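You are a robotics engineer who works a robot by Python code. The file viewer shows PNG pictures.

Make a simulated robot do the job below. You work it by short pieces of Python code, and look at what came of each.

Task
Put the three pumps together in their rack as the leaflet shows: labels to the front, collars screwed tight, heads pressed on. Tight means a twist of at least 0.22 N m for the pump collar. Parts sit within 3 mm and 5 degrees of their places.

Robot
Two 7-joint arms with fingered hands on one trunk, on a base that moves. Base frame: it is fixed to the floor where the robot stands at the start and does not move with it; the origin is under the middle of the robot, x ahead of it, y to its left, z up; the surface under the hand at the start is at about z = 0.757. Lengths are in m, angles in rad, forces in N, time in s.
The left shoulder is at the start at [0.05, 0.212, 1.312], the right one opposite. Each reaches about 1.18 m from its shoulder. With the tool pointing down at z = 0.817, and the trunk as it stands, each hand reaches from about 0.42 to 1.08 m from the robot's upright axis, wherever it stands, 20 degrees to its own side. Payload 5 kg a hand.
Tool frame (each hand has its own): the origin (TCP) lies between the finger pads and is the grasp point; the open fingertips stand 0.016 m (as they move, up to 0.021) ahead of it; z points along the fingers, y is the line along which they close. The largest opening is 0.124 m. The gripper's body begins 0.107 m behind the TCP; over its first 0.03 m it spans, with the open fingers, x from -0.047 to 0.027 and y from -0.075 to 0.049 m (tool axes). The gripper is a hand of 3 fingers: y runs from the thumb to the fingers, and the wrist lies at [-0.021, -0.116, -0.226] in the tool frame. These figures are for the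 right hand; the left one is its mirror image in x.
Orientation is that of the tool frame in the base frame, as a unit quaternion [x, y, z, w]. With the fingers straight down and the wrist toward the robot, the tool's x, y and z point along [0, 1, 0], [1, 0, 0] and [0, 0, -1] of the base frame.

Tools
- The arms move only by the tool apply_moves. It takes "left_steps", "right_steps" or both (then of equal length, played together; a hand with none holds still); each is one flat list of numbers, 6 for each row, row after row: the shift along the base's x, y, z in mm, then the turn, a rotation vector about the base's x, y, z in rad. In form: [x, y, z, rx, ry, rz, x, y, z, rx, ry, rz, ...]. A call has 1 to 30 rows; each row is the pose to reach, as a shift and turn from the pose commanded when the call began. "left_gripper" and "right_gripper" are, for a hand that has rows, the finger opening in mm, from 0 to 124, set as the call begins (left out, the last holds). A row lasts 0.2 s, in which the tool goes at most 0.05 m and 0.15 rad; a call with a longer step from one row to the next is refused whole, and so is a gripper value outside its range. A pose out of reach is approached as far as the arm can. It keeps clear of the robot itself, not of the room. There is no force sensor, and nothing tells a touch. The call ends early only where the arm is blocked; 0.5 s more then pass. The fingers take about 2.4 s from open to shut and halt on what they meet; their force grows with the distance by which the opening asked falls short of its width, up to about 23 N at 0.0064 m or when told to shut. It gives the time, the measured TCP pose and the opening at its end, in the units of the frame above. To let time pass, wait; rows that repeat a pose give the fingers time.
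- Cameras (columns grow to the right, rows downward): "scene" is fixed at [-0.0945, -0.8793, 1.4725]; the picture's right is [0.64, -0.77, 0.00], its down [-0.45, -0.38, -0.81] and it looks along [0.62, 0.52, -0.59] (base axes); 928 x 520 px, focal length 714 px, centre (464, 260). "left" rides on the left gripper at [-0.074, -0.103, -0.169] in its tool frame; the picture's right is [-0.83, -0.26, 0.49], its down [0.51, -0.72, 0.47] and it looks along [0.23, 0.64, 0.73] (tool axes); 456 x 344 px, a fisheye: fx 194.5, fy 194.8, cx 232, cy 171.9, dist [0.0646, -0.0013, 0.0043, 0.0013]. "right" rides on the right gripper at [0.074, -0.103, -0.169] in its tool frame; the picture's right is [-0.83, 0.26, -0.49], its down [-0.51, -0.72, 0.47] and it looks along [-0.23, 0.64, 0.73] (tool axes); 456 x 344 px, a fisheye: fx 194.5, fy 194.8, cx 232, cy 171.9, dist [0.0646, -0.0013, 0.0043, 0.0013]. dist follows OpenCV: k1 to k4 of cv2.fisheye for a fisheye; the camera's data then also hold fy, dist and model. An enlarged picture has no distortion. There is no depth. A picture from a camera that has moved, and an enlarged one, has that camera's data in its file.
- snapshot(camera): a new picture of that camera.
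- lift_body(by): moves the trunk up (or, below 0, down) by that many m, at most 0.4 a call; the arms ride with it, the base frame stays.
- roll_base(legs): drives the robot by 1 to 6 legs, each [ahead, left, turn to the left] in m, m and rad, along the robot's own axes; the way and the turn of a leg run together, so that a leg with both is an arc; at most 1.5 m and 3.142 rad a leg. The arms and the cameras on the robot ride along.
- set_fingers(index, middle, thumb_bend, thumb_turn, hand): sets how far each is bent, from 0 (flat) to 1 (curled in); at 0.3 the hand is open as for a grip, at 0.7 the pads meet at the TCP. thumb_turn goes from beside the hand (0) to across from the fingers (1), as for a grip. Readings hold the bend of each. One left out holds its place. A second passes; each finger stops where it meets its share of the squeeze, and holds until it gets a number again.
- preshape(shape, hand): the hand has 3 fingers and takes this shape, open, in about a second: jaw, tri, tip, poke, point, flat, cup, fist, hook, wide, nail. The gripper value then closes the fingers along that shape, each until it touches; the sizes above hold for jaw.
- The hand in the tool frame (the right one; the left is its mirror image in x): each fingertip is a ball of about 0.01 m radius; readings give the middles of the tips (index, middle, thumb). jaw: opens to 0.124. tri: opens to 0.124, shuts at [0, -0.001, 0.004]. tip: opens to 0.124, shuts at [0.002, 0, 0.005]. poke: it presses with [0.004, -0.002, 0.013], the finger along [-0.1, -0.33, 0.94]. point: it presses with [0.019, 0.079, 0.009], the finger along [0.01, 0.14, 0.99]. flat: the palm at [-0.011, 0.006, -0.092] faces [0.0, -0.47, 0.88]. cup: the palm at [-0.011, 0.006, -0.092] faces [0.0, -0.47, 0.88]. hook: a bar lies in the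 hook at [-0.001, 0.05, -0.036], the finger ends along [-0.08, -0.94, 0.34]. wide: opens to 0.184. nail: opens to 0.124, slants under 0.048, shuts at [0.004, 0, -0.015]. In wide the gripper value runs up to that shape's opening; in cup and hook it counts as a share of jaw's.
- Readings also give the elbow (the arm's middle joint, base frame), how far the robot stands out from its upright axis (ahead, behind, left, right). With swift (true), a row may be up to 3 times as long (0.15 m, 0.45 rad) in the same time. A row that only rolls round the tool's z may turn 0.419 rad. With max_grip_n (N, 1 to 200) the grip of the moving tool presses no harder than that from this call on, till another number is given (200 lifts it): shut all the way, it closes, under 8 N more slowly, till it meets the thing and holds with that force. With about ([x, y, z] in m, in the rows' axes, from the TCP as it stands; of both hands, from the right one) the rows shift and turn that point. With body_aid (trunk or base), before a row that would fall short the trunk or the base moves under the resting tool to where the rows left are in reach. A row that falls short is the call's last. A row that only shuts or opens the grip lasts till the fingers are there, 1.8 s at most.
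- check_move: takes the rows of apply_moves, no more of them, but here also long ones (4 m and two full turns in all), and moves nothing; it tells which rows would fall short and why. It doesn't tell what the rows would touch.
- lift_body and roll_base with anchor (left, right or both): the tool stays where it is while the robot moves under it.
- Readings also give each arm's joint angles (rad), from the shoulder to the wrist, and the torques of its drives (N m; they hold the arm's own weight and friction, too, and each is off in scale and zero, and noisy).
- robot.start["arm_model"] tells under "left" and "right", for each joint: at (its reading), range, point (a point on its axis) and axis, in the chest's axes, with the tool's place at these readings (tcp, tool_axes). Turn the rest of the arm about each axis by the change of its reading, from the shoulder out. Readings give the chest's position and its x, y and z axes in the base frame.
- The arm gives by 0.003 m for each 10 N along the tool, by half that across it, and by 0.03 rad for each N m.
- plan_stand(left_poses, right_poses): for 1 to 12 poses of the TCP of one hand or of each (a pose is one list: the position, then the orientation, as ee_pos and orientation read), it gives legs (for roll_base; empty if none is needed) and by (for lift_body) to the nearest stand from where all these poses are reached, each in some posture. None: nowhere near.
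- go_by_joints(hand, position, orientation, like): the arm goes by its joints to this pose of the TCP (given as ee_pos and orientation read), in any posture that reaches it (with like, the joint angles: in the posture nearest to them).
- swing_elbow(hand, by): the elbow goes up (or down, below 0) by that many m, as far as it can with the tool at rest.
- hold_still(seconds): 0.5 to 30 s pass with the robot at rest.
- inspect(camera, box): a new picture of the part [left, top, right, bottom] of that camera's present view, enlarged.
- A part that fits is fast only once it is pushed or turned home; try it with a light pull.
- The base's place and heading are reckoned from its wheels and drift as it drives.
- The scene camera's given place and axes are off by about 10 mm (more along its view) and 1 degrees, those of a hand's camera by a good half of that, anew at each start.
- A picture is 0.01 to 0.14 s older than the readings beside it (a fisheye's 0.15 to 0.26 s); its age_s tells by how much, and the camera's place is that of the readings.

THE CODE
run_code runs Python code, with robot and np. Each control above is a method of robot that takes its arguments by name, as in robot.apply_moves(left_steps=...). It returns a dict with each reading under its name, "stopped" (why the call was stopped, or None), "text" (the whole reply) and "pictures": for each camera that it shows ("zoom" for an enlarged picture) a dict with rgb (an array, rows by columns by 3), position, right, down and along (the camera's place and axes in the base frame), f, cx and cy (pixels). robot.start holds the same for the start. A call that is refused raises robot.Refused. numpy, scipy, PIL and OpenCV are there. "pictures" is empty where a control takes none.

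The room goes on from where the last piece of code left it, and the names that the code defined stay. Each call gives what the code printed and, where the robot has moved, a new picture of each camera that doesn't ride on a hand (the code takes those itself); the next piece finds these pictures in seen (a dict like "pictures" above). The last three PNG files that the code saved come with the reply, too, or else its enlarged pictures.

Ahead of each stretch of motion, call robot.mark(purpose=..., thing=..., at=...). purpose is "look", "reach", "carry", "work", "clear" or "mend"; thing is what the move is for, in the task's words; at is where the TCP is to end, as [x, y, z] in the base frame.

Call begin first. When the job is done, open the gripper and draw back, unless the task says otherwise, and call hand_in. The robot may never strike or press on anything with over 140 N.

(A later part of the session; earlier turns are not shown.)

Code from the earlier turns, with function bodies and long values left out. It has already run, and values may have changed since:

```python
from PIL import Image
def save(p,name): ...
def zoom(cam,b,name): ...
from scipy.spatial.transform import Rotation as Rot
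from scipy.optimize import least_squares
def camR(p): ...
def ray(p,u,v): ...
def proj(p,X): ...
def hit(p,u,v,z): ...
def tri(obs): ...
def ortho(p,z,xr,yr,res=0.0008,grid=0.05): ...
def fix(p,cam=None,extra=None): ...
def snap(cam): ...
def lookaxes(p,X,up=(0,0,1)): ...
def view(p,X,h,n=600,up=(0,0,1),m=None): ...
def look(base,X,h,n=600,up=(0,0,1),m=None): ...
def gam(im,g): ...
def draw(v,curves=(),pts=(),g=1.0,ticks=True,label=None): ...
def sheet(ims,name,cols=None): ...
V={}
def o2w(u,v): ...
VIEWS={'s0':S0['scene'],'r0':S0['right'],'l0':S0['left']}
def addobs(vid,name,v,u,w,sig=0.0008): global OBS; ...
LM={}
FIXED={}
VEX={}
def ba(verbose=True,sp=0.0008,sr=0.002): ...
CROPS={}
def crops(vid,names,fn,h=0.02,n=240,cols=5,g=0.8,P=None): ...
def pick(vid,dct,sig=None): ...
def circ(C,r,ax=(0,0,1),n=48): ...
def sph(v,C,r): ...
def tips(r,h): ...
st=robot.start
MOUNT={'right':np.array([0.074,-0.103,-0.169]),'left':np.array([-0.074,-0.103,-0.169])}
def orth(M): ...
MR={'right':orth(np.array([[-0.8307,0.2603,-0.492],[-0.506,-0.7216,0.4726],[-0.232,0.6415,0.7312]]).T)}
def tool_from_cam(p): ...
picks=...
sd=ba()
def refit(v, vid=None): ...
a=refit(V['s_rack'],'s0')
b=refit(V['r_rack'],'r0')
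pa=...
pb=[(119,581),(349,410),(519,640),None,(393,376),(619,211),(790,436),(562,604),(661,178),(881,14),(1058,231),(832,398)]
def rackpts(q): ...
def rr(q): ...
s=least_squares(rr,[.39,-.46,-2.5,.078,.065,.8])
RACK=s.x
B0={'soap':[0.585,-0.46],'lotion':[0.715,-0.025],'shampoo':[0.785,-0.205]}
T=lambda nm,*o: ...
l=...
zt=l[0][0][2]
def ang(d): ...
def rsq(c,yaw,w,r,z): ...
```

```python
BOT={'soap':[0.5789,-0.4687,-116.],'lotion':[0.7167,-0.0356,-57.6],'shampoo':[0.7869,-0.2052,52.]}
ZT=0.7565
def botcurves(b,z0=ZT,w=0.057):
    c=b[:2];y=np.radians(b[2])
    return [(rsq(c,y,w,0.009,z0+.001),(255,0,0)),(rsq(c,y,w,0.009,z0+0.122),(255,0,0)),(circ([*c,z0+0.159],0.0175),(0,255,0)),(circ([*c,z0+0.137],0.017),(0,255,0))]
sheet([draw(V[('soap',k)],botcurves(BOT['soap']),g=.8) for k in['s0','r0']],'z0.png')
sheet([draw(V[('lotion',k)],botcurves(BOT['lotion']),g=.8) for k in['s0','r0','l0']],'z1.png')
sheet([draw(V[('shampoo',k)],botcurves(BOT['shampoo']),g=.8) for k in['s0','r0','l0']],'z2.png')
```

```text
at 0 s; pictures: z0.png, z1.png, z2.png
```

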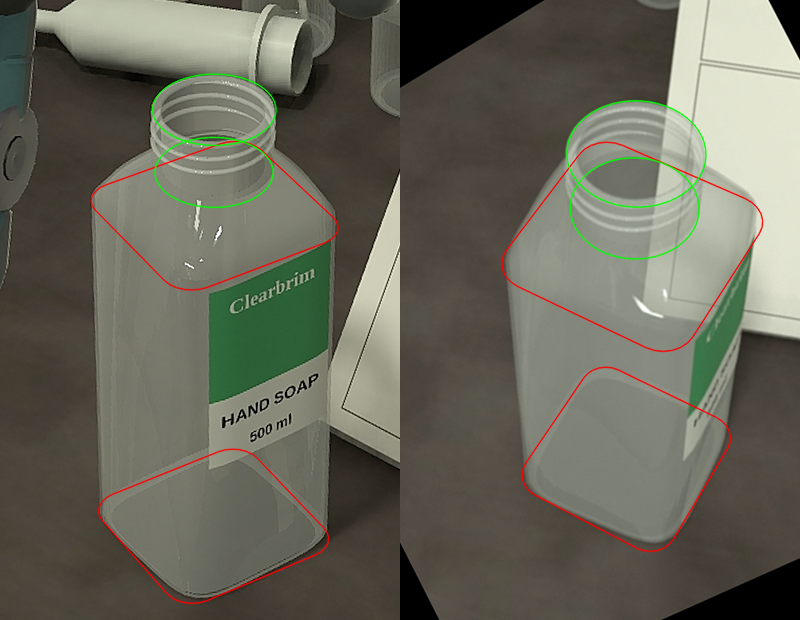

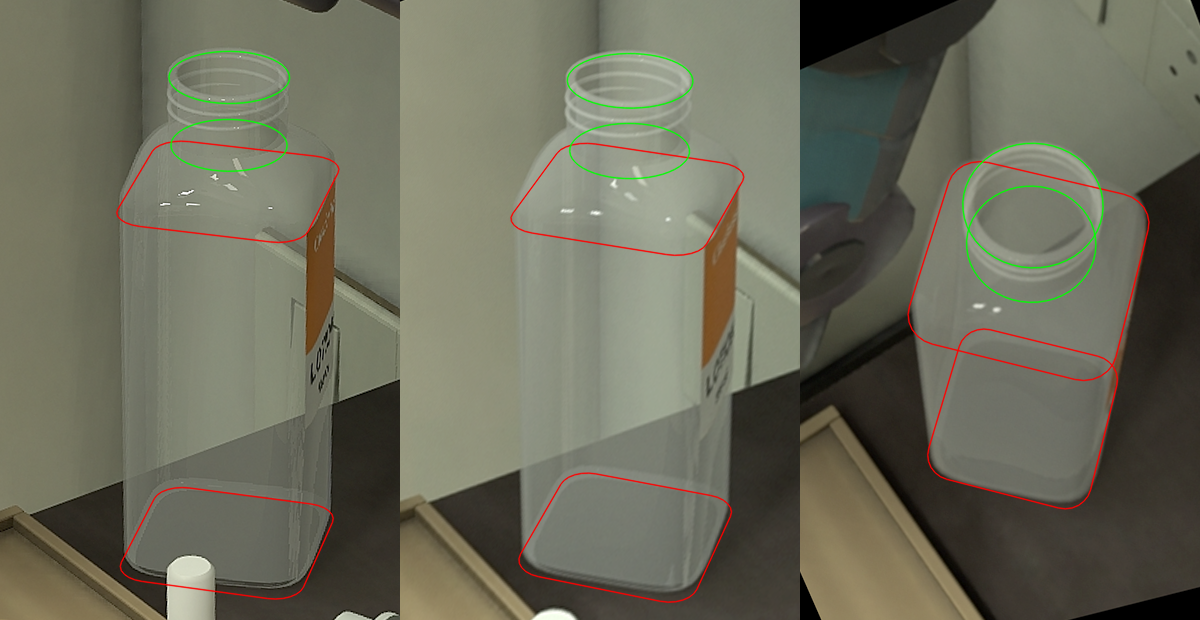

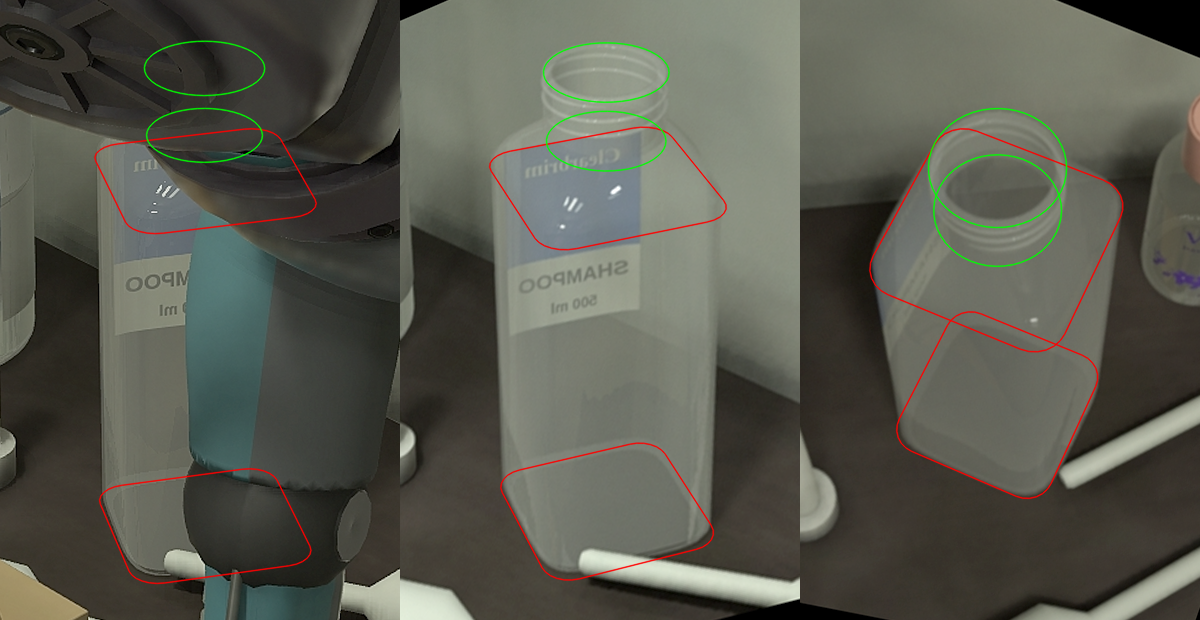

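```python
AM=st['arm_model']
CH={'p':np.array(st['chest position']),'R':np.array(st['chest axes']).T}
def fk(h,q,ch=None,full=False):
    ch=ch or CH; m=AM[h]; R=np.eye(3); t=np.zeros(3); pts=[];axs=[]
    for i in range(7):
        a=np.array(m['axis'][i]);a=a/np.linalg.norm(a);p=np.array(m['point'][i])
        pts.append(R@p+t);axs.append(R@a)
        th=q[i]-m['at'][i];K=np.array([[0,-a[2],a[1]],[a[2],0,-a[0]],[-a[1],a[0],0]])
        Ri=np.eye(3)+np.sin(th)*K+(1-np.cos(th))*K@K
        t=R@(p-Ri@p)+t;R=R@Ri
    P=ch['p']+ch['R']@(R@np.array(m['tcp'])+t); Rt=ch['R']@R@np.array(m['tool_axes']).T
    if full: return P,Rt,ch['p']+np.array(pts)@ch['R'].T,np.array(axs)@ch['R'].T
    return P,Rt
def Rdown(psi,tilt=0,roll=0):
    # psi: heading of tool y (deg); tilt: about tool x; roll: about tool y
    s,c=np.sin(np.radians(psi)),np.cos(np.radians(psi))
    R=np.array([[-s,c,0],[c,s,0],[0,0,-1.]]).T
    return R@Rot.from_euler('XY',[tilt,roll],degrees=True).as_matrix()
def ik(h,P,R,q0,it=60,ch=None,null=0.0):
    q=np.array(q0,float);rg=np.array(AM[h]['range']);mid=rg.mean(1);hw=(rg[:,1]-rg[:,0])/2
    for k in range(it):
        p,r,pts,ax=fk(h,q,ch,True)
        e=np.r_[P-p,0.3*Rot.from_matrix(R@orth(r).T).as_rotvec()]
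        if np.linalg.norm(e)<1e-4 and (null==0 or k>20): break
        J=np.vstack([np.cross(ax,p-pts).T,0.3*ax.T])
        free=np.ones(7,bool)
        for _ in range(3):
            Jf=J*free;Ji=Jf.T@np.linalg.inv(Jf@Jf.T+1e-4*np.eye(6));dq=Ji@e
            if null and k<it-10: dq=dq+free*((np.eye(7)-Ji@Jf)@(-null*((q-mid)/hw)**5))
            bad=((q<=rg[:,0]+.02)&(dq<0))|((q>=rg[:,1]-.02)&(dq>0))
            if not bad.any(): break
            free&=~bad
        dq*=min(1,0.3/max(np.abs(dq).max(),1e-9));q=np.clip(q+dq,rg[:,0]+.02,rg[:,1]-.02)
    p,r=fk(h,q,ch);return q,np.linalg.norm(P-p),np.linalg.norm(Rot.from_matrix(R@orth(r).T).as_rotvec())
def pocket(i): 
    f=np.array([np.cos(RACK[2]),np.sin(RACK[2])]);return RACK[:2]+(i-1)*RACK[3]*np.array([-f[1],f[0]])
print([pocket(i) for i in range(3)])
def sweep(h,P,psi0=0,q0=None,show=True):
    q=np.array(AM[h]['at'] if q0 is None else q0);p0,_=fk(h,q)
    for t in np.linspace(0,1,10): q,e,er=ik(h,p0+(np.array(P)-p0)*t,Rdown(psi0*t),q,null=.05)
    out={}
    for sg in(1,-1):
        qq=q.copy()
        for a in range(0,300,5):
            qq,e,er=ik(h,np.array(P),Rdown(psi0+sg*a),qq,null=.05,it=40)
            if e>.002 or er>.01: break
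            out[psi0+sg*a]=qq.copy()
    if show:
        print(h,P,(min(out),max(out)) if out else None)
        for a in sorted(out):
            if a%45==0: print('   ',a,np.round(out[a],2),'elbow',np.round(fk(h,out[a],full=True)[2][3],2))
    return out
for h in['left','right']:
    sweep(h,[0.787,-0.205,0.905]); sweep(h,[*pocket(1),0.92])
```

```text
[array([ 0.3498, -0.3935]), array([ 0.3966, -0.4558]), array([ 0.4434, -0.5182])]
left [0.787, -0.205, 0.905] (-135, 85)
    -135 [ 1.67 -0.32 -1.18  0.16  1.69 -1.63 -1.92] elbow [0.48 0.03 1.22]
    -90 [ 1.51  0.09 -1.22  1.03  1.52 -1.13 -0.81] elbow [0.49 0.22 1.13]
    -45 [ 1.52  0.19 -1.37  1.34  0.94 -0.98  0.38] elbow [0.49 0.27 1.13]
    0 [ 1.49  0.09 -1.38  1.36  0.52 -1.41  1.26] elbow [0.49 0.22 1.12]
    45 [ 1.6  -0.11 -1.51  1.09  0.65 -1.77  1.94] elbow [0.5  0.13 1.17]
left [np.float64(0.3965852921054104), np.float64(-0.45584750976880994), 0.92] None
right [0.787, -0.205, 0.905] (-45, 100)
    -45 [-1.11  2.55  1.01  1.67  0.98 -1.31  2.07] elbow [ 0.46 -0.45  1.34]
    0 [-0.95  2.47  0.76  1.74  0.86 -0.69  1.55] elbow [ 0.43 -0.49  1.4 ]
    45 [-1.01  2.39  0.83  1.57  1.9  -0.35 -0.2 ] elbow [ 0.41 -0.52  1.37]
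    90 [-1.13  2.48  0.96  1.25  2.59 -0.89 -1.5 ] elbow [ 0.45 -0.48  1.33]
right [np.float64(0.3965852921054104), np.float64(-0.45584750976880994), 0.92] (-20, 290)
    0 [ 0.7   1.92 -1.1   2.43  0.3  -0.53  1.47] elbow [ 0.02 -0.67  1.45]
    45 [ 0.19  2.08 -0.74  2.22  0.29  0.17  1.  ] elbow [ 0.11 -0.64  1.52]
    90 [-0.06  2.09 -0.43  2.04 -0.3   0.67  1.02] elbow [ 0.17 -0.63  1.5 ]
    135 [-0.3   1.99 -0.01  1.97 -0.79  1.13  0.89] elbow [ 0.19 -0.65  1.45]
    180 [-0.47  2.12  0.16  2.05 -1.09  1.3   0.5 ] elbow [ 0.26 -0.61  1.46]
    225 [-0.5   2.2   0.18  2.23 -1.53  1.37  0.18] elbow [ 0.29 -0.59  1.48]
    270 [-0.42  2.16  0.04  2.43 -2.12  1.37 -0.2 ] elbow [ 0.26 -0.61  1.48]
at 0 s; pictures: none, as the robot has not moved
```

```python
def multi(key,X,h,vids,n=400,m=None,g=.8,curves=(),up=(0,0,1)):
    ims=[]
    for vid in vids:
        v=refit(look(VIEWS[vid],X,h,n,up=up,m=m),vid);V[(key,vid)]=v;ims.append(draw(v,curves,g=g,label=f'{key} {vid}'))
    return ims
sheet(multi('bodyA',[0.42,-0.315,0.772],0.09,['s0','r0'],600),'z0.png')
sheet(multi('bodyB',[0.70,-0.20,0.772],0.09,['l0','r0'],600,400)+multi('bodyC',[0.78,-0.305,0.772],0.09,['l0','r0'],600,400),'z1.png',2)
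```

```text
at 0 s; pictures: z0.png, z1.png
```

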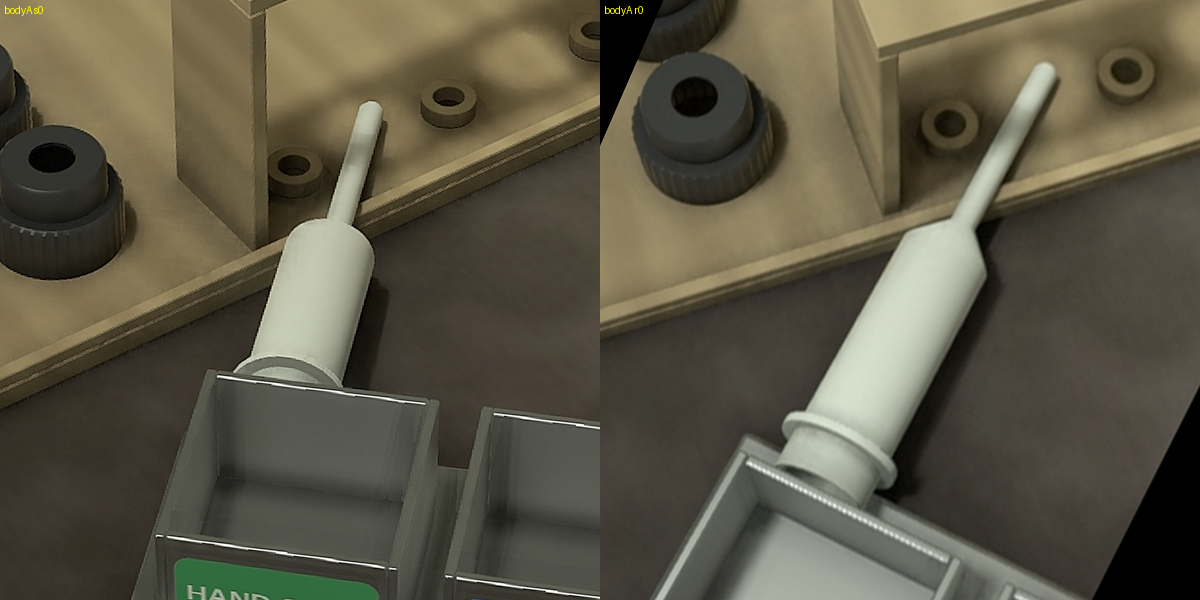

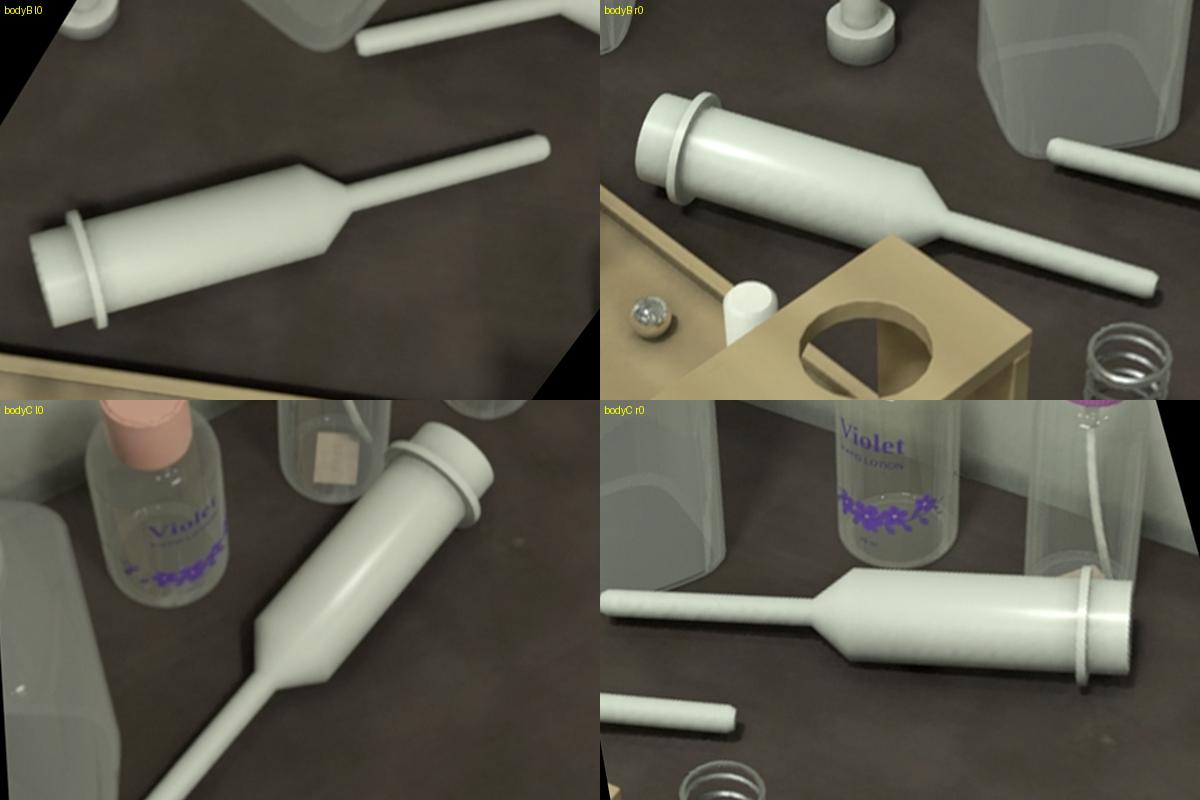

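```python
sheet(multi('sprT',[0.655,-0.305,0.78],0.04,['l0','r0'],400)+multi('sprT',[0.655,-0.305,0.78],0.04,['s0'],400)+multi('spr12',[0.465,-0.025,0.79],0.055,['l0','r0','s0'],400),'z0.png',3)
sheet(multi('pis1',[0.6115,-0.1318,0.803],0.045,['l0','r0','s0'],400)+multi('pis2',[0.595,-0.23,0.803],0.045,['l0','r0','s0'],400),'z1.png',3)
sheet(multi('collars',[0.398,-0.18,0.785],0.075,['s0','r0'],600,480)+multi('heads',[0.405,-0.05,0.785],0.075,['s0','r0'],600,480),'z2.png',2)
```

```text
at 0 s; pictures: z0.png, z1.png, z2.png
```

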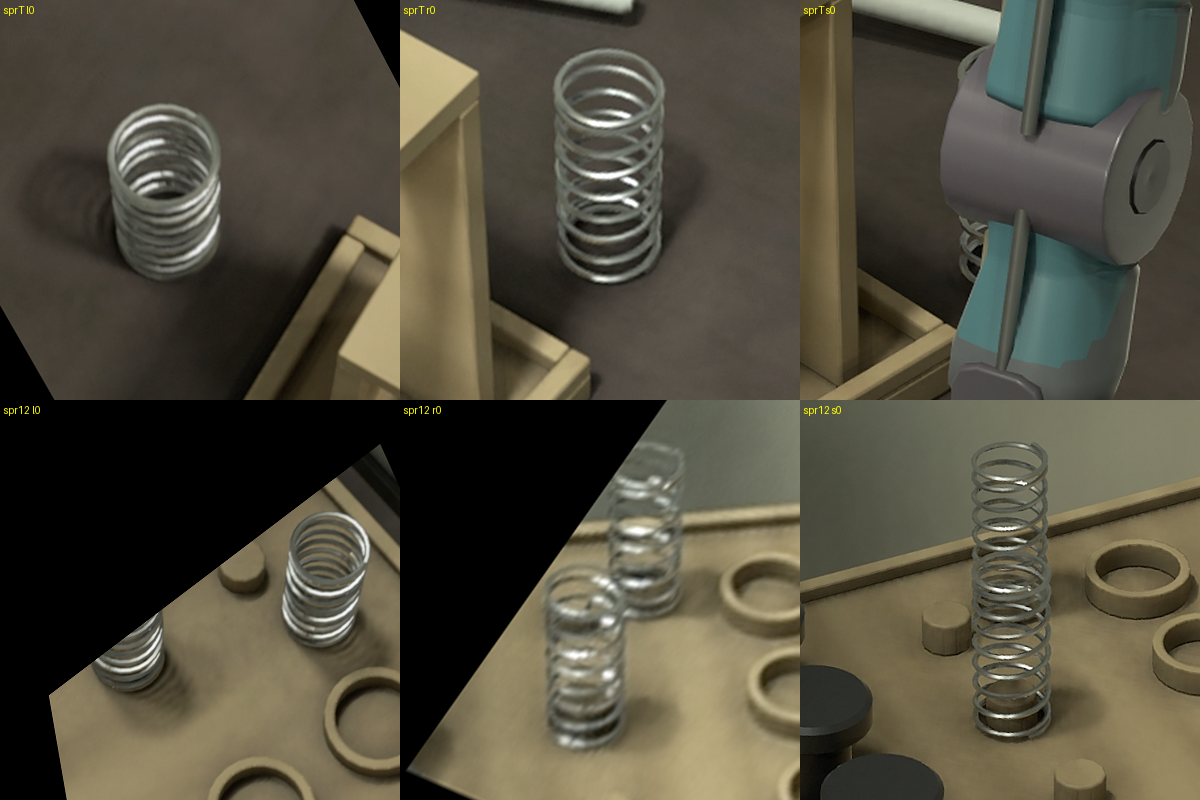

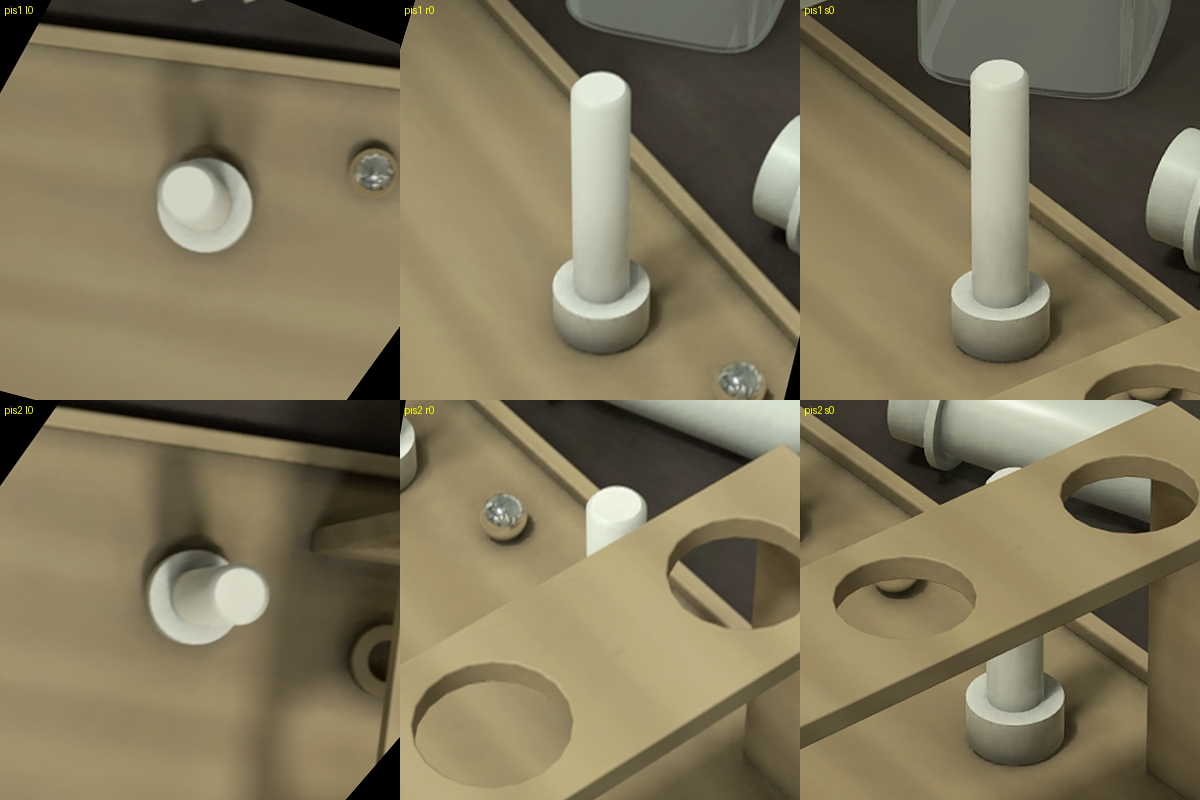

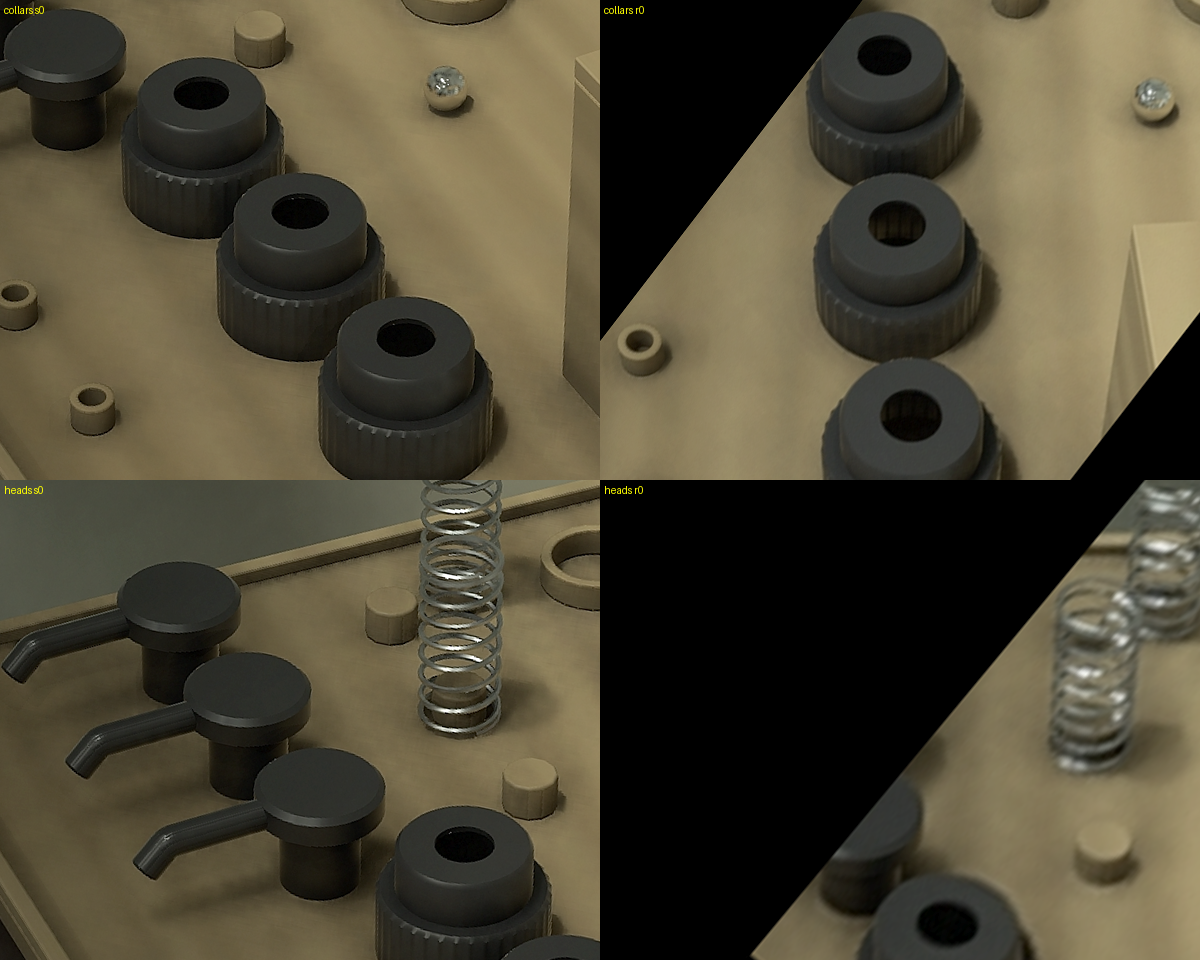

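```python
def show(n,x): print(n,x[0],[float(e) for e in x[1]]); return x[0]
A_tip=show('A tip',T('bodyA',('s0',371,106),('r0',445,68)))
A_fl=show('A fl',T('bodyA',('s0',289,392),('r0',239.5,450)))
B_tip=show('B tip',T('bodyB',('l0',548,146),('r0',554,285)))
B_fl=show('B fl',T('bodyB',('l0',88,269.5),('r0',94,148.5)))
C_fl=show('C fl',T('bodyC',('l0',431,86.5),('r0',485,225.5)))
C_tu=show('C tube',T('bodyC',('l0',266,280),('r0',214,212)))
for n,a_,b_ in[('A',A_fl,A_tip),('B',B_fl,B_tip),('C',C_fl,C_tu)]: d=b_-a_;print(n,np.linalg.norm(d),ang(d),np.degrees(np.arcsin(d[2]/np.linalg.norm(d))))
v=V[('bodyB','l0')];H=lambda u,w:hit(v,u,w,B_fl[2]-.001)
print('flange dia',np.linalg.norm(H(74,211)-H(102,328)),'top dia',np.linalg.norm(H(31,235)-H(56,326)),'barrel',np.linalg.norm(H(300,164)-H(326,252)),'top len',np.linalg.norm(H(43.5,280.5)-H(88,269.5)),'barrel len',np.linalg.norm(H(313,208)-H(88,269.5)),'cone',np.linalg.norm(H(313,208)-H(350,198)))
sT=show('sprT',T('sprT',('l0',164,157),('r0',209,89)))
s1=show('spr1',T('spr12',('l0',329,148),('s0',209,63),('r0',247,68)))
s2=show('spr2',T('spr12',('s0',211,175),('r0',184,190)))
p2=show('pis2',T('pis2',('l0',240,194),('r0',216,103)))
COL=[show('col',T('collars',('s0',*a_),('r0',*b_))) for a_,b_ in [((201,92),(284,55)),((300,211),(296,223)),((405,338),(311,415)))]]
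```

```text
Traceback (most recent call last):
  File "code18", line 16
    COL=[show('col',T('collars',('s0',*a_),('r0',*b_))) for a_,b_ in [((201,92),(284,55)),((300,211),(296,223)),((405,338),(311,415)))]]
                                                                                                                                     ^
SyntaxError: closing parenthesis ')' does not match opening parenthesis '['
at 0 s; pictures: none, as the robot has not moved
```

```python
def show(n,x): print(n,x[0],[float(e) for e in x[1]]); return x[0]
A_tip=show('A tip',T('bodyA',('s0',371,106),('r0',445,68)))
A_fl=show('A fl',T('bodyA',('s0',289,392),('r0',239.5,450)))
B_tip=show('B tip',T('bodyB',('l0',548,146),('r0',554,285)))
B_fl=show('B fl',T('bodyB',('l0',88,269.5),('r0',94,148.5)))
C_fl=show('C fl',T('bodyC',('l0',431,86.5),('r0',485,225.5)))
C_tu=show('C tube',T('bodyC',('l0',266,280),('r0',214,212)))
for n,a_,b_ in[('A',A_fl,A_tip),('B',B_fl,B_tip),('C',C_fl,C_tu)]: d=b_-a_;print(n,np.linalg.norm(d),ang(d),np.degrees(np.arcsin(d[2]/np.linalg.norm(d))))
v=V[('bodyB','l0')];H=lambda u,w:hit(v,u,w,B_fl[2]-.001)
print('flange dia',np.linalg.norm(H(74,211)-H(102,328)),'top dia',np.linalg.norm(H(31,235)-H(56,326)),'barrel',np.linalg.norm(H(300,164)-H(326,252)),'top len',np.linalg.norm(H(43.5,280.5)-H(88,269.5)),'barrel len',np.linalg.norm(H(313,208)-H(88,269.5)),'cone',np.linalg.norm(H(313,208)-H(350,198)))
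sT=show('sprT',T('sprT',('l0',164,157),('r0',209,89)))
s1=show('spr1',T('spr12',('l0',329,148),('s0',209,63),('r0',247,68)))
s2=show('spr2',T('spr12',('s0',211,175),('r0',184,190)))
p2=show('pis2',T('pis2',('l0',240,194),('r0',216,103)))
COL=[show('col',T('collars',('s0',*a_),('r0',*b_))) for a_,b_ in [((201,92),(284,55)),((300,211),(296,223)),((405,338),(311,415))]]
def size(v,X,px): return px*np.linalg.norm(np.array(X)-v['position'])/v['f']
print('spring dia',size(V[('sprT','l0')],sT,112),'stem',size(V[('pis1','s0')],LM['pis1'],58.5),'disc',size(V[('pis1','s0')],LM['pis1']-[0,0,.06],99),'collar top',size(V[('collars','s0')],COL[1],132),'skirt',size(V[('collars','s0')],COL[1]-[0,0,.016],168),'hole',size(V[('collars','s0')],COL[1],57),'ball',size(CROPS[('s0','ballA')],LM['ballA'],69))
v=V[('heads','s0')]
for z in(.793,.795,.797): print(z,[hit(v,u,w,z) for u,w in[(179,114),(247,207),(319,303)]])
print('head base',hit(v,320,393,.766), 'dia',size(v,[.4,-.08,.795],131),size(v,[.4,-.08,.775],80))
# clutter
l0=VIEWS['l0'];r0=VIEWS['r0']
for n,a_,b_ in[('violet',(1014,454),(492,228)),('purple',(1080,402),(548,246)),('peach',(1143,373),(595,281)),('mint',(1208,338),(652,320))]:
    show(n,tri([(l0,a_[0]/3,a_[1]/3),(r0,b_[0]/3,b_[1]/3)]))
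print('wall foot',hit(l0,820/3,562/3,.757),hit(l0,1210/3,392/3,.757),hit(r0,440/3,243/3,.757))
print('table',hit(VIEWS['s0'],170,283,.757),hit(VIEWS['s0'],395,519,.757),hit(r0,800/3,1030/3,.757))
print('leaflet BR',hit(VIEWS['s0'],818,474,.762))
```

```text
A tip [ 0.4978 -0.2625  0.7726] [0.1, 0.1]
A fl [ 0.3828 -0.352   0.7837] [0.1, 0.1]
B tip [ 0.7191 -0.2776  0.7694] [0.1, 0.1]
B fl [ 0.6768 -0.1382  0.7767] [0.1, 0.1]
C fl [ 0.7845 -0.3603  0.7765] [0.5, 0.5]
C tube [ 0.7659 -0.2819  0.7719] [0.5, 0.5]
A 0.1461947184065263 37.894255868991195 -4.330936056473995
B 0.1458281202320239 -73.12317975135352 -2.867378292109596
C 0.0807139779308844 103.37023673427316 -3.280696570340784
flange dia 0.035682686647321854 top dia 0.027885753124785567 barrel 0.02777985541413473 top len 0.013197730945120561 barrel len 0.06882828593605217 cone 0.011584850446503052
sprT [ 0.6613 -0.3027  0.8062] [0.2, 0.2]
spr1 [0.486  0.0021 0.8128] [0.2, 0.2, 0.4]
spr2 [ 0.4556 -0.0447  0.8127] [0.3, 0.3]
pis2 [ 0.5959 -0.2335  0.837 ] [0.1, 0.1]
col [ 0.4043 -0.127   0.7958] [0.1, 0.1]
col [ 0.3971 -0.1814  0.7955] [0.1, 0.1]
col [ 0.3901 -0.2355  0.7946] [0.1, 0.1]
spring dia 0.021298764599595444 stem 0.012975048376661098 disc 0.022535383999562543 collar top 0.03277101037603553 skirt 0.042080005341059414 hole 0.014151118116924434 ball 0.011600041654170569
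0.793 [array([0.4015, 0.0043, 0.793 ]), array([ 0.3952, -0.0406,  0.793 ]), array([ 0.3895, -0.0847,  0.793 ])]
0.795 [array([0.4   , 0.0017, 0.795 ]), array([ 0.3937, -0.0431,  0.795 ]), array([ 0.388 , -0.0871,  0.795 ])]
0.797 [array([ 0.3985, -0.0009,  0.797 ]), array([ 0.3923, -0.0456,  0.797 ]), array([ 0.3866, -0.0894,  0.797 ])]
head base [ 0.3895 -0.0853  0.766 ] dia 0.03197595955620084 0.01972066925385828
violet [ 0.8216 -0.2866  0.855 ] [0.8, 0.8]
purple [ 0.8189 -0.3478  0.8727] [1.1, 1.1]
peach [ 0.8116 -0.405   0.8714] [0.8, 0.8]
mint [ 0.8056 -0.4707  0.8723] [0.5, 0.5]
wall foot [ 0.8852 -0.1042  0.757 ] [ 0.8217 -0.5174  0.757 ] [ 0.8806 -0.2058  0.757 ]
table [0.3012 0.0652 0.757 ] [ 0.2164 -0.5297  0.757 ] [ 0.2992 -0.8501  0.757 ]
leaflet BR [ 0.5832 -0.8883  0.762 ]
at 0 s; pictures: none, as the robot has not moved
```

```python
EXTRA=[lambda L:[(L('ballA')[2]-L('ballB')[2])/.0003,(L('ring1')[2]-L('ring3')[2])/.0003,(L('trayFL')[2]-L('trayFR')[2])/.0005,(L('holeF')[2]-L('holeN')[2])/.0003,(L('collar3')[2]-L('ballA')[2]-0.0237)/.002]]
sd=ba()
for n in ['ballA','ballB','ballC','pegB3','trayNR','trayFR','collar3','pis1','pis3']: print(n,LM[n])
def sweep2(h,P,psi0,q0=None):
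    o=sweep(h,P,psi0,q0,show=False); return (min(o),max(o)) if o else None
items={'soap':[.579,-.469,.905],'lotion':[.717,-.036,.905],'bA':[.40,-.338,.785],'bB':[.684,-.162,.778],'bC':[.757,-.244,.775],'ballA':[.477,-.135,.778],'ballB':[.619,-.172,.778],'ballC':[.313,-.274,.783],
'sT':[.661,-.303,.8],'s1':[.486,.002,.805],'s2':[.456,-.045,.805],'p3':[.764,-.133,.825],'c1':[.404,-.127,.79],'c3':[.39,-.235,.79],'h1':[.4015,.004,.795],'h3':[.39,-.085,.795],
'P0':[*pocket(0),.94],'P2':[*pocket(2),.94]}
for k,P in items.items(): print(k,'right',sweep2('right',P,50),'left',sweep2('left',P,-70))
```

```text
scene [  9.   -2.  -30.   -9.5   5.1  11. ] +- [2.7 2.5 2.8 2.8 2.9 2.8]
left [ 0.3 -3.1  6.2 -4.6  1.5 -3.8] +- [1.  1.  1.3 3.7 3.7 3.1]
right [ 4.5  0.5 17.3 -0.7 -1.1 -0.1] +- [0.9 0.9 1.1 3.5 3.4 2.8]
l0 [ 0.2 -0.1 -0.3 -0.1 -0.  -0.5]
r0 [-0.5 -0.3 -0.1  0.4 -0.3  0.6]
rms mm 0.2773506570820928 [('r0', 'tip_r0_2', np.float64(1.1)), ('l0', 'tip_l0_2', np.float64(0.8)), ('l0', 'tip_l0_0', np.float64(1.0)), ('r0', 'tip_r0_0', np.float64(0.6)), ('r0', 'tip_r0_1', np.float64(0.5)), ('l0', 'tip_l0_1', np.float64(0.5))]
ballA [ 0.4764 -0.1346  0.7699]
ballB [ 0.6192 -0.1718  0.7699]
ballC [ 0.3113 -0.2751  0.7745]
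pegB3 [ 0.324  -0.2318  0.7712]
trayNR [ 0.2884 -0.2731  0.7562]
trayFR [ 0.6254 -0.3182  0.7687]
collar3 [ 0.3893 -0.2357  0.7946]
pis1 [ 0.6116 -0.1312  0.8347]
pis3 [ 0.7648 -0.1327  0.8272]
soap right (-135, 345) left (-125, -5)
lotion right (15, 80) left (-230, 105)
bA right (-65, 320) left (-225, 35)
bB right (-5, 90) left (-220, 75)
bC right (-20, 75) left (-120, 65)
ballA right (5, 145) left (-275, 65)
ballB right (-15, 120) left (-240, 65)
ballC right (15, 285) left (-290, 45)
sT right (-90, 145) left (-155, 65)
s1 right None left (-280, 80)
s2 right (40, 120) left (-285, 75)
p3 right (5, 65) left (-155, 120)
c1 right (20, 160) left (-295, 65)
c3 right (-30, 225) left (-285, 50)
h1 right None left (-315, 85)
h3 right (40, 140) left (-310, 75)
P0 right (30, 245) left (-195, 5)
P2 right (-130, 345) left (-125, -35)
at 0 s; pictures: none, as the robot has not moved
```

```python
from scipy.spatial.transform import Slerp
LAST=st
def Rq(q): return Rot.from_quat(q).as_matrix()
CMD={h:[np.array(tool_from_cam(VIEWS[v])[0]*.5+np.array(st[h+'_ee_pos'])*.5),Rdown(0)] for h,v in[('left','l0'),('right','r0')]}
LOG=[]
def psi_of(R): return ang(R[:,1])
def dense(h,wps,start=None):
    # wps: (P,R[,speed m/s[,turn speed]]) ; returns poses each 0.02 s
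    P,R=start or CMD[h]; Ps=[np.array(P)];Rs=[np.array(R)]
    for w in wps:
        P2=np.array(w[0],float);R2=R if w[1] is None else w[1];v=w[2] if len(w)>2 else .22;om=w[3] if len(w)>3 else .70
        rv=Rot.from_matrix(R2@R.T).as_rotvec();n=max(1,int(np.ceil(max(np.linalg.norm(P2-P)/v,np.linalg.norm(rv)/om)/.02)))
        for t in np.arange(1,n+1)/n: Ps.append(P+(P2-P)*t);Rs.append(Rot.from_rotvec(rv*t).as_matrix()@R)
        P,R=P2,R2
    return np.array(Ps),np.array(Rs)
def rowsof(h,wps,sm=0.4,n=None,start=None,delay=0):
    Ps,Rs=dense(h,wps,start);k=max(1,int(sm/.02))
    Q=Rot.from_matrix(Rs).as_quat()
    for i in range(1,len(Q)):
        if Q[i]@Q[i-1]<0:Q[i]*=-1
    X=np.c_[Ps,Q];X=np.r_[[X[0]]*(k-1),X,[X[-1]]*(k-1)]
    X=np.array([np.convolve(X[:,j],np.ones(k)/k,'valid') for j in range(7)]).T
    m=int(np.ceil((len(X)-1)/10)); m=max(m,1)
    if n: m=max(m,n-delay)
    t=np.linspace(0,len(X)-1,m+1)[1:]
    t=np.r_[[0]*delay,t]
    Y=np.array([np.interp(t,np.arange(len(X)),X[:,j]) for j in range(7)]).T
    return [(y[:3],Rq(y[3:])) for y in Y]
def flat(h,rows,start=None):
    P0,R0=start or CMD[h];o=[]
    for P,R in rows: o+=list((P-P0)*1000)+list(Rot.from_matrix(R@R0.T).as_rotvec())
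    return [round(float(x),5) for x in o]
def both(L,R,sm=.4,stretch=True):
    rows={h:(w if isinstance(w,dict) else {'rows':rowsof(h,w,sm)})['rows'] for h,w in[('left',L),('right',R)] if w is not None}
    n=max(len(r) for r in rows.values())
    for h,w in[('left',L),('right',R)]:
        if w is not None and len(rows[h])<n:
            rows[h]=rowsof(h,w,sm,n) if stretch and not isinstance(w,dict) else rows[h]+[rows[h][-1]]*(n-len(rows[h]))
    return rows
def chk(L=None,R=None,sm=.4):
    rows=both(L,R,sm);n=len(next(iter(rows.values())));idx=np.unique(np.round(np.linspace(0,n-1,min(n,30))).astype(int))
    r=robot.check_move(**{h+'_steps':flat(h,[rows[h][i] for i in idx]) for h in rows});print(n,'rows:',r['text']);return r
def note(r):
    global LAST
    LAST=r;CH['p']=np.array(r['chest position']);CH['R']=np.array(r['chest axes']).T
def rep(hs=('left','right')):
    r=LAST
    for h in hs:
        e=np.array(r[h+'_ee_pos'])-CMD[h][0];er=Rot.from_matrix(Rq(r[h+'_orientation'])@CMD[h][1].T).as_rotvec()
        print(h,'t',r['time_s'],'cmd',CMD[h][0],'psi %.1f'%psi_of(CMD[h][1]),'err mm',np.round(e*1000,1),'mrad',np.round(er*1000),'w',r[h+'_gripper_width'],'q',np.round(r[h+'_joint angles'],2),'elbow',np.round(r[h+'_elbow'],2))
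def go(L=None,R=None,gl=None,gr=None,sm=.4,stretch=True,quiet=False,**kw):
    rows=both(L,R,sm,stretch);n=len(next(iter(rows.values())));parts=-(-n//30);cuts=np.round(np.linspace(0,n,parts+1)).astype(int)
    for a,b in zip(cuts[:-1],cuts[1:]):
        args={h+'_steps':flat(h,rows[h][a:b]) for h in rows}
        if a==0:
            if gl is not None: args['left_gripper']=float(gl)
            if gr is not None: args['right_gripper']=float(gr)
        r=robot.apply_moves(**args,**kw);note(r)
        for h in rows: CMD[h]=[rows[h][b-1][0].copy(),rows[h][b-1][1].copy()]
        LOG.append((r['time_s'],{h:(CMD[h][0].copy(),CMD[h][1].copy()) for h in CMD},{k:v for k,v in r.items() if k!='pictures'}))
        if r['stopped']: print('STOPPED',r['stopped'],r['text']);break
    if not quiet: print(n,'rows');rep(list(rows))
    return r
def hold(h,n=1): return {'rows':[(CMD[h][0].copy(),CMD[h][1].copy())]*n}
def mark(p,t,at): robot.mark(purpose=p,thing=t,at=[round(float(x),4) for x in at])
def newview(vid,cam):
    VIEWS[vid]=snap(cam);return VIEWS[vid]
for nm,o in [('soap',[('s0',213,109),('r0',236.5,150)]),('lotion',[('s0',228,74),('r0',228.5,78.5),('l0',234.5,202.5)]),('shampoo',[('r0',204,74),('l0',198,165.5)])]:
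    for vid,_,_ in o: V[(nm,vid)]=refit(V[(nm,vid)],vid)
    X=show(nm,T(nm,*o));BOT[nm][:2]=X[:2]
print(CMD)
Rs=Rdown(64);Rl=Rdown(20)
wR=[([*BOT['soap'][:2],0.965],Rs)];wL=[([*BOT['lotion'][:2],0.965],Rl)]
r=chk(wL,wR);print(r.keys())
```

```text
soap [ 0.5785 -0.469   0.9152] [0.4, 0.4]
lotion [ 0.7175 -0.0346  0.9139] [0.2, 0.3, 0.4]
shampoo [ 0.7876 -0.205   0.913 ] [0.6, 0.6]
{'left': [array([ 0.6884, -0.084 ,  1.0839]), array([[ 0.,  1.,  0.],
       [ 1.,  0.,  0.],
       [ 0.,  0., -1.]])], 'right': [array([ 0.4324, -0.5416,  1.036 ]), array([[ 0.,  1.,  0.],
       [ 1.,  0.,  0.],
       [ 0.,  0., -1.]])]}
10 rows: every row is in reach
left fingertips at the last pose, as now bent (base frame): [[0.787, -0.019, 0.961], [0.779, 0.004, 0.96], [0.65, -0.06, 0.963]]
right fingertips at the last pose, as now bent (base frame): [[0.603, -0.401, 0.961], [0.626, -0.411, 0.96], [0.548, -0.533, 0.963]]
dict_keys(['stopped', 'text', 'every row is in reach', 'left fingertips at the last pose, as now bent (base frame)', 'right fingertips at the last pose, as now bent (base frame)', 'pictures'])
at 0 s; pictures: scene
```

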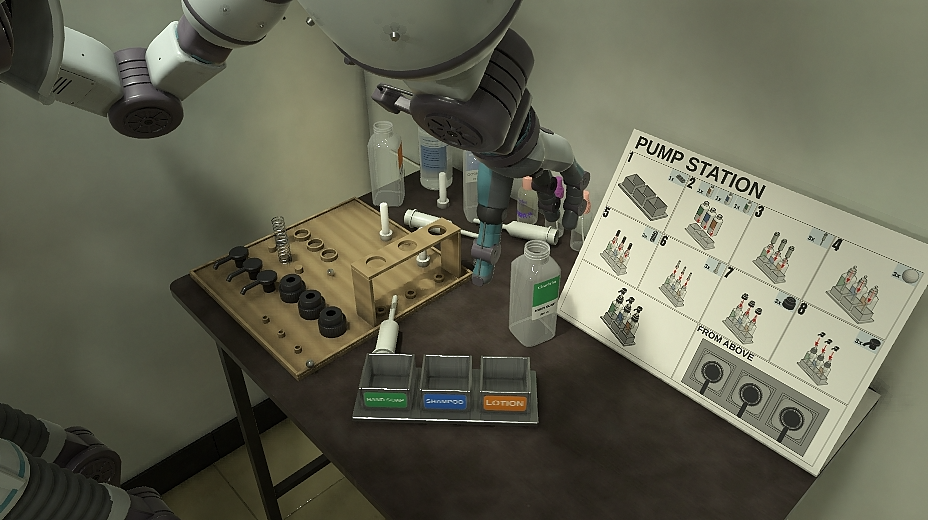

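```python
GX={'right':-0.003,'left':0.003}
def tcp_for(h,C,R,off=None):
    off=np.array([GX[h],0,0.004]) if off is None else np.array(off)
    return np.array(C,float)-R@off
Ps=tcp_for('right',[*BOT['soap'][:2],0.945],Rs);Pl=tcp_for('left',[*BOT['lotion'][:2],0.945],Rl)
mark('reach','hand soap bottle and lotion bottle',Ps)
r=go([(Pl,Rl)],[(Ps,Rs)],gl=58,gr=58)
print(r['text']);print(r['pictures'].keys())
newview('r1','right');newview('l1','left')
for h,v in[('left','l1'),('right','r1')]:
    Pt,Rt=tool_from_cam(VIEWS[v]);print(h,(Pt-CMD[h][0])*1000,Rot.from_matrix(Rt@CMD[h][1].T).as_rotvec()*1000)
sheet([draw(VIEWS[v]).resize((684,516),Image.LANCZOS) for v in['l1','r1']],'z0.png')
```

```text
STOPPED stopped in row 4 (left hand): the arm was blocked; the commanded pose is now the measured one time_s: 1.2
left_ee_pos: [0.6917, -0.0804, 1.067]
left_orientation: [0.693, 0.721, 0.002, 0.0]
left_gripper_width: 0.0693
left_shape: jaw
left_bend: [0.48, 0.48, 0.47, 0.99]
left_fingertips: [[-0.0073, 0.0442, 0.0049], [0.0143, 0.0432, 0.0045], [-0.0001, -0.0449, 0.0045]]
left_joint angles: [1.189, 0.122, -0.77, 1.899, 0.222, -1.969, 0.862]
left_joint torques: [36.04, -3.69, 11.81, 9.13, -0.94, 1.48, 0.28]
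left_elbow: [0.4252, 0.2452, 1.0125]
right_ee_pos: [0.4574, -0.5278, 1.0214]
right_orientation: [0.635, 0.772, -0.001, 0.0]
right_gripper_width: 0.0691
right_shape: jaw
right_bend: [0.48, 0.48, 0.47, 1.0]
right_fingertips: [[0.0078, 0.0439, 0.0053], [-0.0158, 0.0435, 0.0052], [-0.0004, -0.044, 0.0031]]
right_joint angles: [0.344, 2.25, -0.744, 2.227, 0.234, -0.024, 1.667]
right_joint torques: [9.6, 36.65, 10.79, -4.62, -0.44, -0.41, 0.46]
right_elbow: [0.0753, -0.6015, 1.5936]
left joints allow a turn about the tool's z of: [4.189, -1.745]
right joints allow a turn about the tool's z of: [2.967, -6.283]
trunk travel left (down, up): [-0.499, 0.065]
robot x, y, heading: [-0.0018, 0.0016, 0.003]
stands out: [0.776, 0.26, 0.329, 0.694]
chest position: [0.0294, 0.0001, 1.3198]
chest axes: [[0.942, -0.0003, -0.3355], [0.0004, 1.0, 0.0002], [0.3355, -0.0004, 0.942]]
stopped in row 4 (left hand): the arm was blocked; the commanded pose is now the measured one
10 rows
left t 1.2 cmd [ 0.7185 -0.0375  0.949 ] psi 20.0 err mm [-26.8 -42.9 118. ] mrad [   3.   -2. -309.] w 0.0693 q [ 1.19  0.12 -0.77  1.9   0.22 -1.97  0.86] elbow [0.43 0.25 1.01]
right t 1.2 cmd [ 0.5758 -0.4676  0.949 ] psi 64.0 err mm [-118.4  -60.2   72.4] mrad [  -2.    0. -923.] w 0.0691 q [ 0.34  2.25 -0.74  2.23  0.23 -0.02  1.67] elbow [ 0.08 -0.6   1.59]
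time_s: 1.2
left_ee_pos: [0.6917, -0.0804, 1.067]
left_orientation: [0.693, 0.721, 0.002, 0.0]
left_gripper_width: 0.0693
left_shape: jaw
left_bend: [0.48, 0.48, 0.47, 0.99]
left_fingertips: [[-0.0073, 0.0442, 0.0049], [0.0143, 0.0432, 0.0045], [-0.0001, -0.0449, 0.0045]]
left_joint angles: [1.189, 0.122, -0.77, 1.899, 0.222, -1.969, 0.862]
left_joint torques: [36.04, -3.69, 11.81, 9.13, -0.94, 1.48, 0.28]
left_elbow: [0.4252, 0.2452, 1.0125]
right_ee_pos: [0.4574, -0.5278, 1.0214]
right_orientation: [0.635, 0.772, -0.001, 0.0]
right_gripper_width: 0.0691
right_shape: jaw
right_bend: [0.48, 0.48, 0.47, 1.0]
right_fingertips: [[0.0078, 0.0439, 0.0053], [-0.0158, 0.0435, 0.0052], [-0.0004, -0.044, 0.0031]]
right_joint angles: [0.344, 2.25, -0.744, 2.227, 0.234, -0.024, 1.667]
right_joint torques: [9.6, 36.65, 10.79, -4.62, -0.44, -0.41, 0.46]
right_elbow: [0.0753, -0.6015, 1.5936]
left joints allow a turn about the tool's z of: [4.189, -1.745]
right joints allow a turn about the tool's z of: [2.967, -6.283]
trunk travel left (down, up): [-0.499, 0.065]
robot x, y, heading: [-0.0018, 0.0016, 0.003]
stands out: [0.776, 0.26, 0.329, 0.694]
chest position: [0.0294, 0.0001, 1.3198]
chest axes: [[0.942, -0.0003, -0.3355], [0.0004, 1.0, 0.0002], [0.3355, -0.0004, 0.942]]
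stopped in row 4 (left hand): the arm was blocked; the commanded pose is now the measured one
dict_keys([])
left [-25.4542 -41.9651 115.575 ] [   6.4246    1.396  -308.9723]
right [-118.5302  -60.4343   71.3444] [  -1.5481   -0.412  -922.6874]
at 2 s; pictures: scene, z0.png
```

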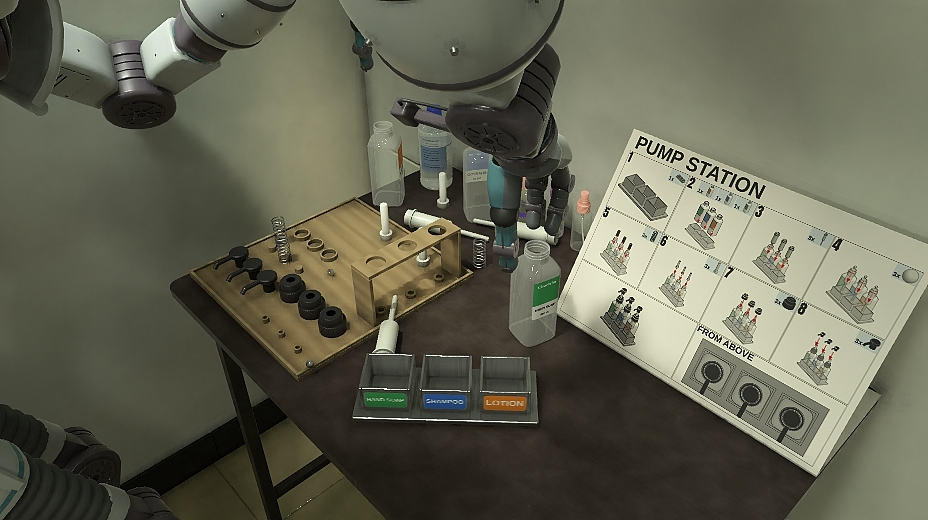

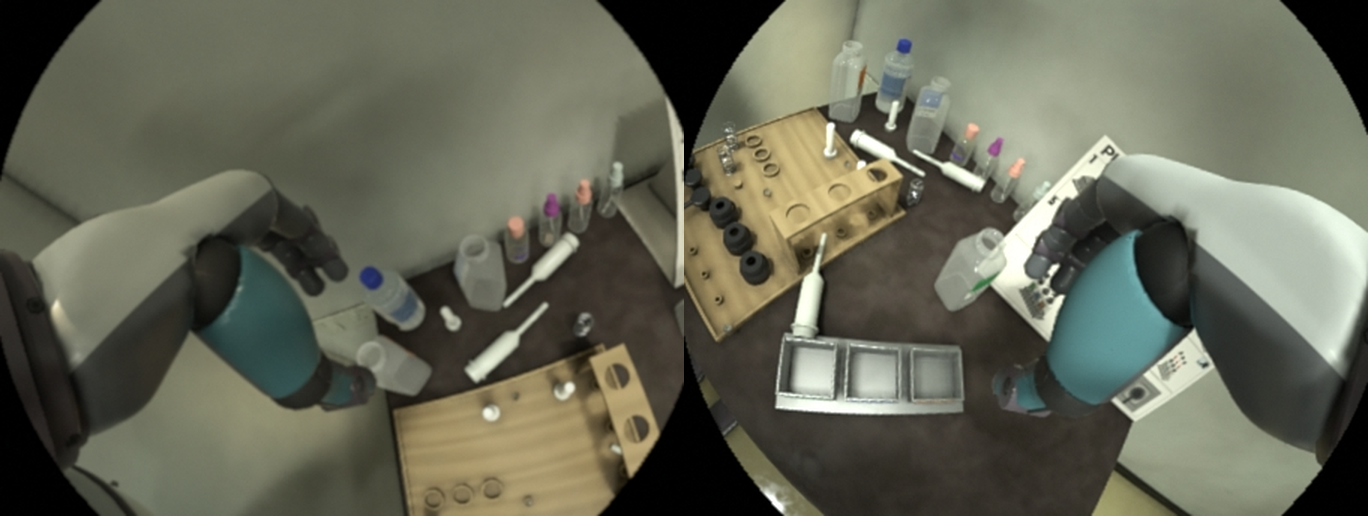

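```python
for h in CMD:
    CMD[h]=[np.array(LAST[h+'_ee_pos']),Rq(LAST[h+'_orientation'])]
s=VIEWS['s0']
z=fix(robot.inspect(camera='scene',box=[100,330,340,520])['pictures']['zoom'],'scene');V['base']=z
draw(z,g=.6).save('z0.png')
z=fix(robot.inspect(camera='scene',box=[0,0,400,224])['pictures']['zoom'],'scene');V['elb']=z
_,_,pts,_=fk('left',LAST['left_joint angles'],full=True)
draw(z,[pts],g=.7).save('z1.png')
draw(VIEWS['l1'],g=.7).resize((912,688),Image.LANCZOS).save('z2.png')
```

```text
at 2 s; pictures: z0.png, z1.png, z2.png
```

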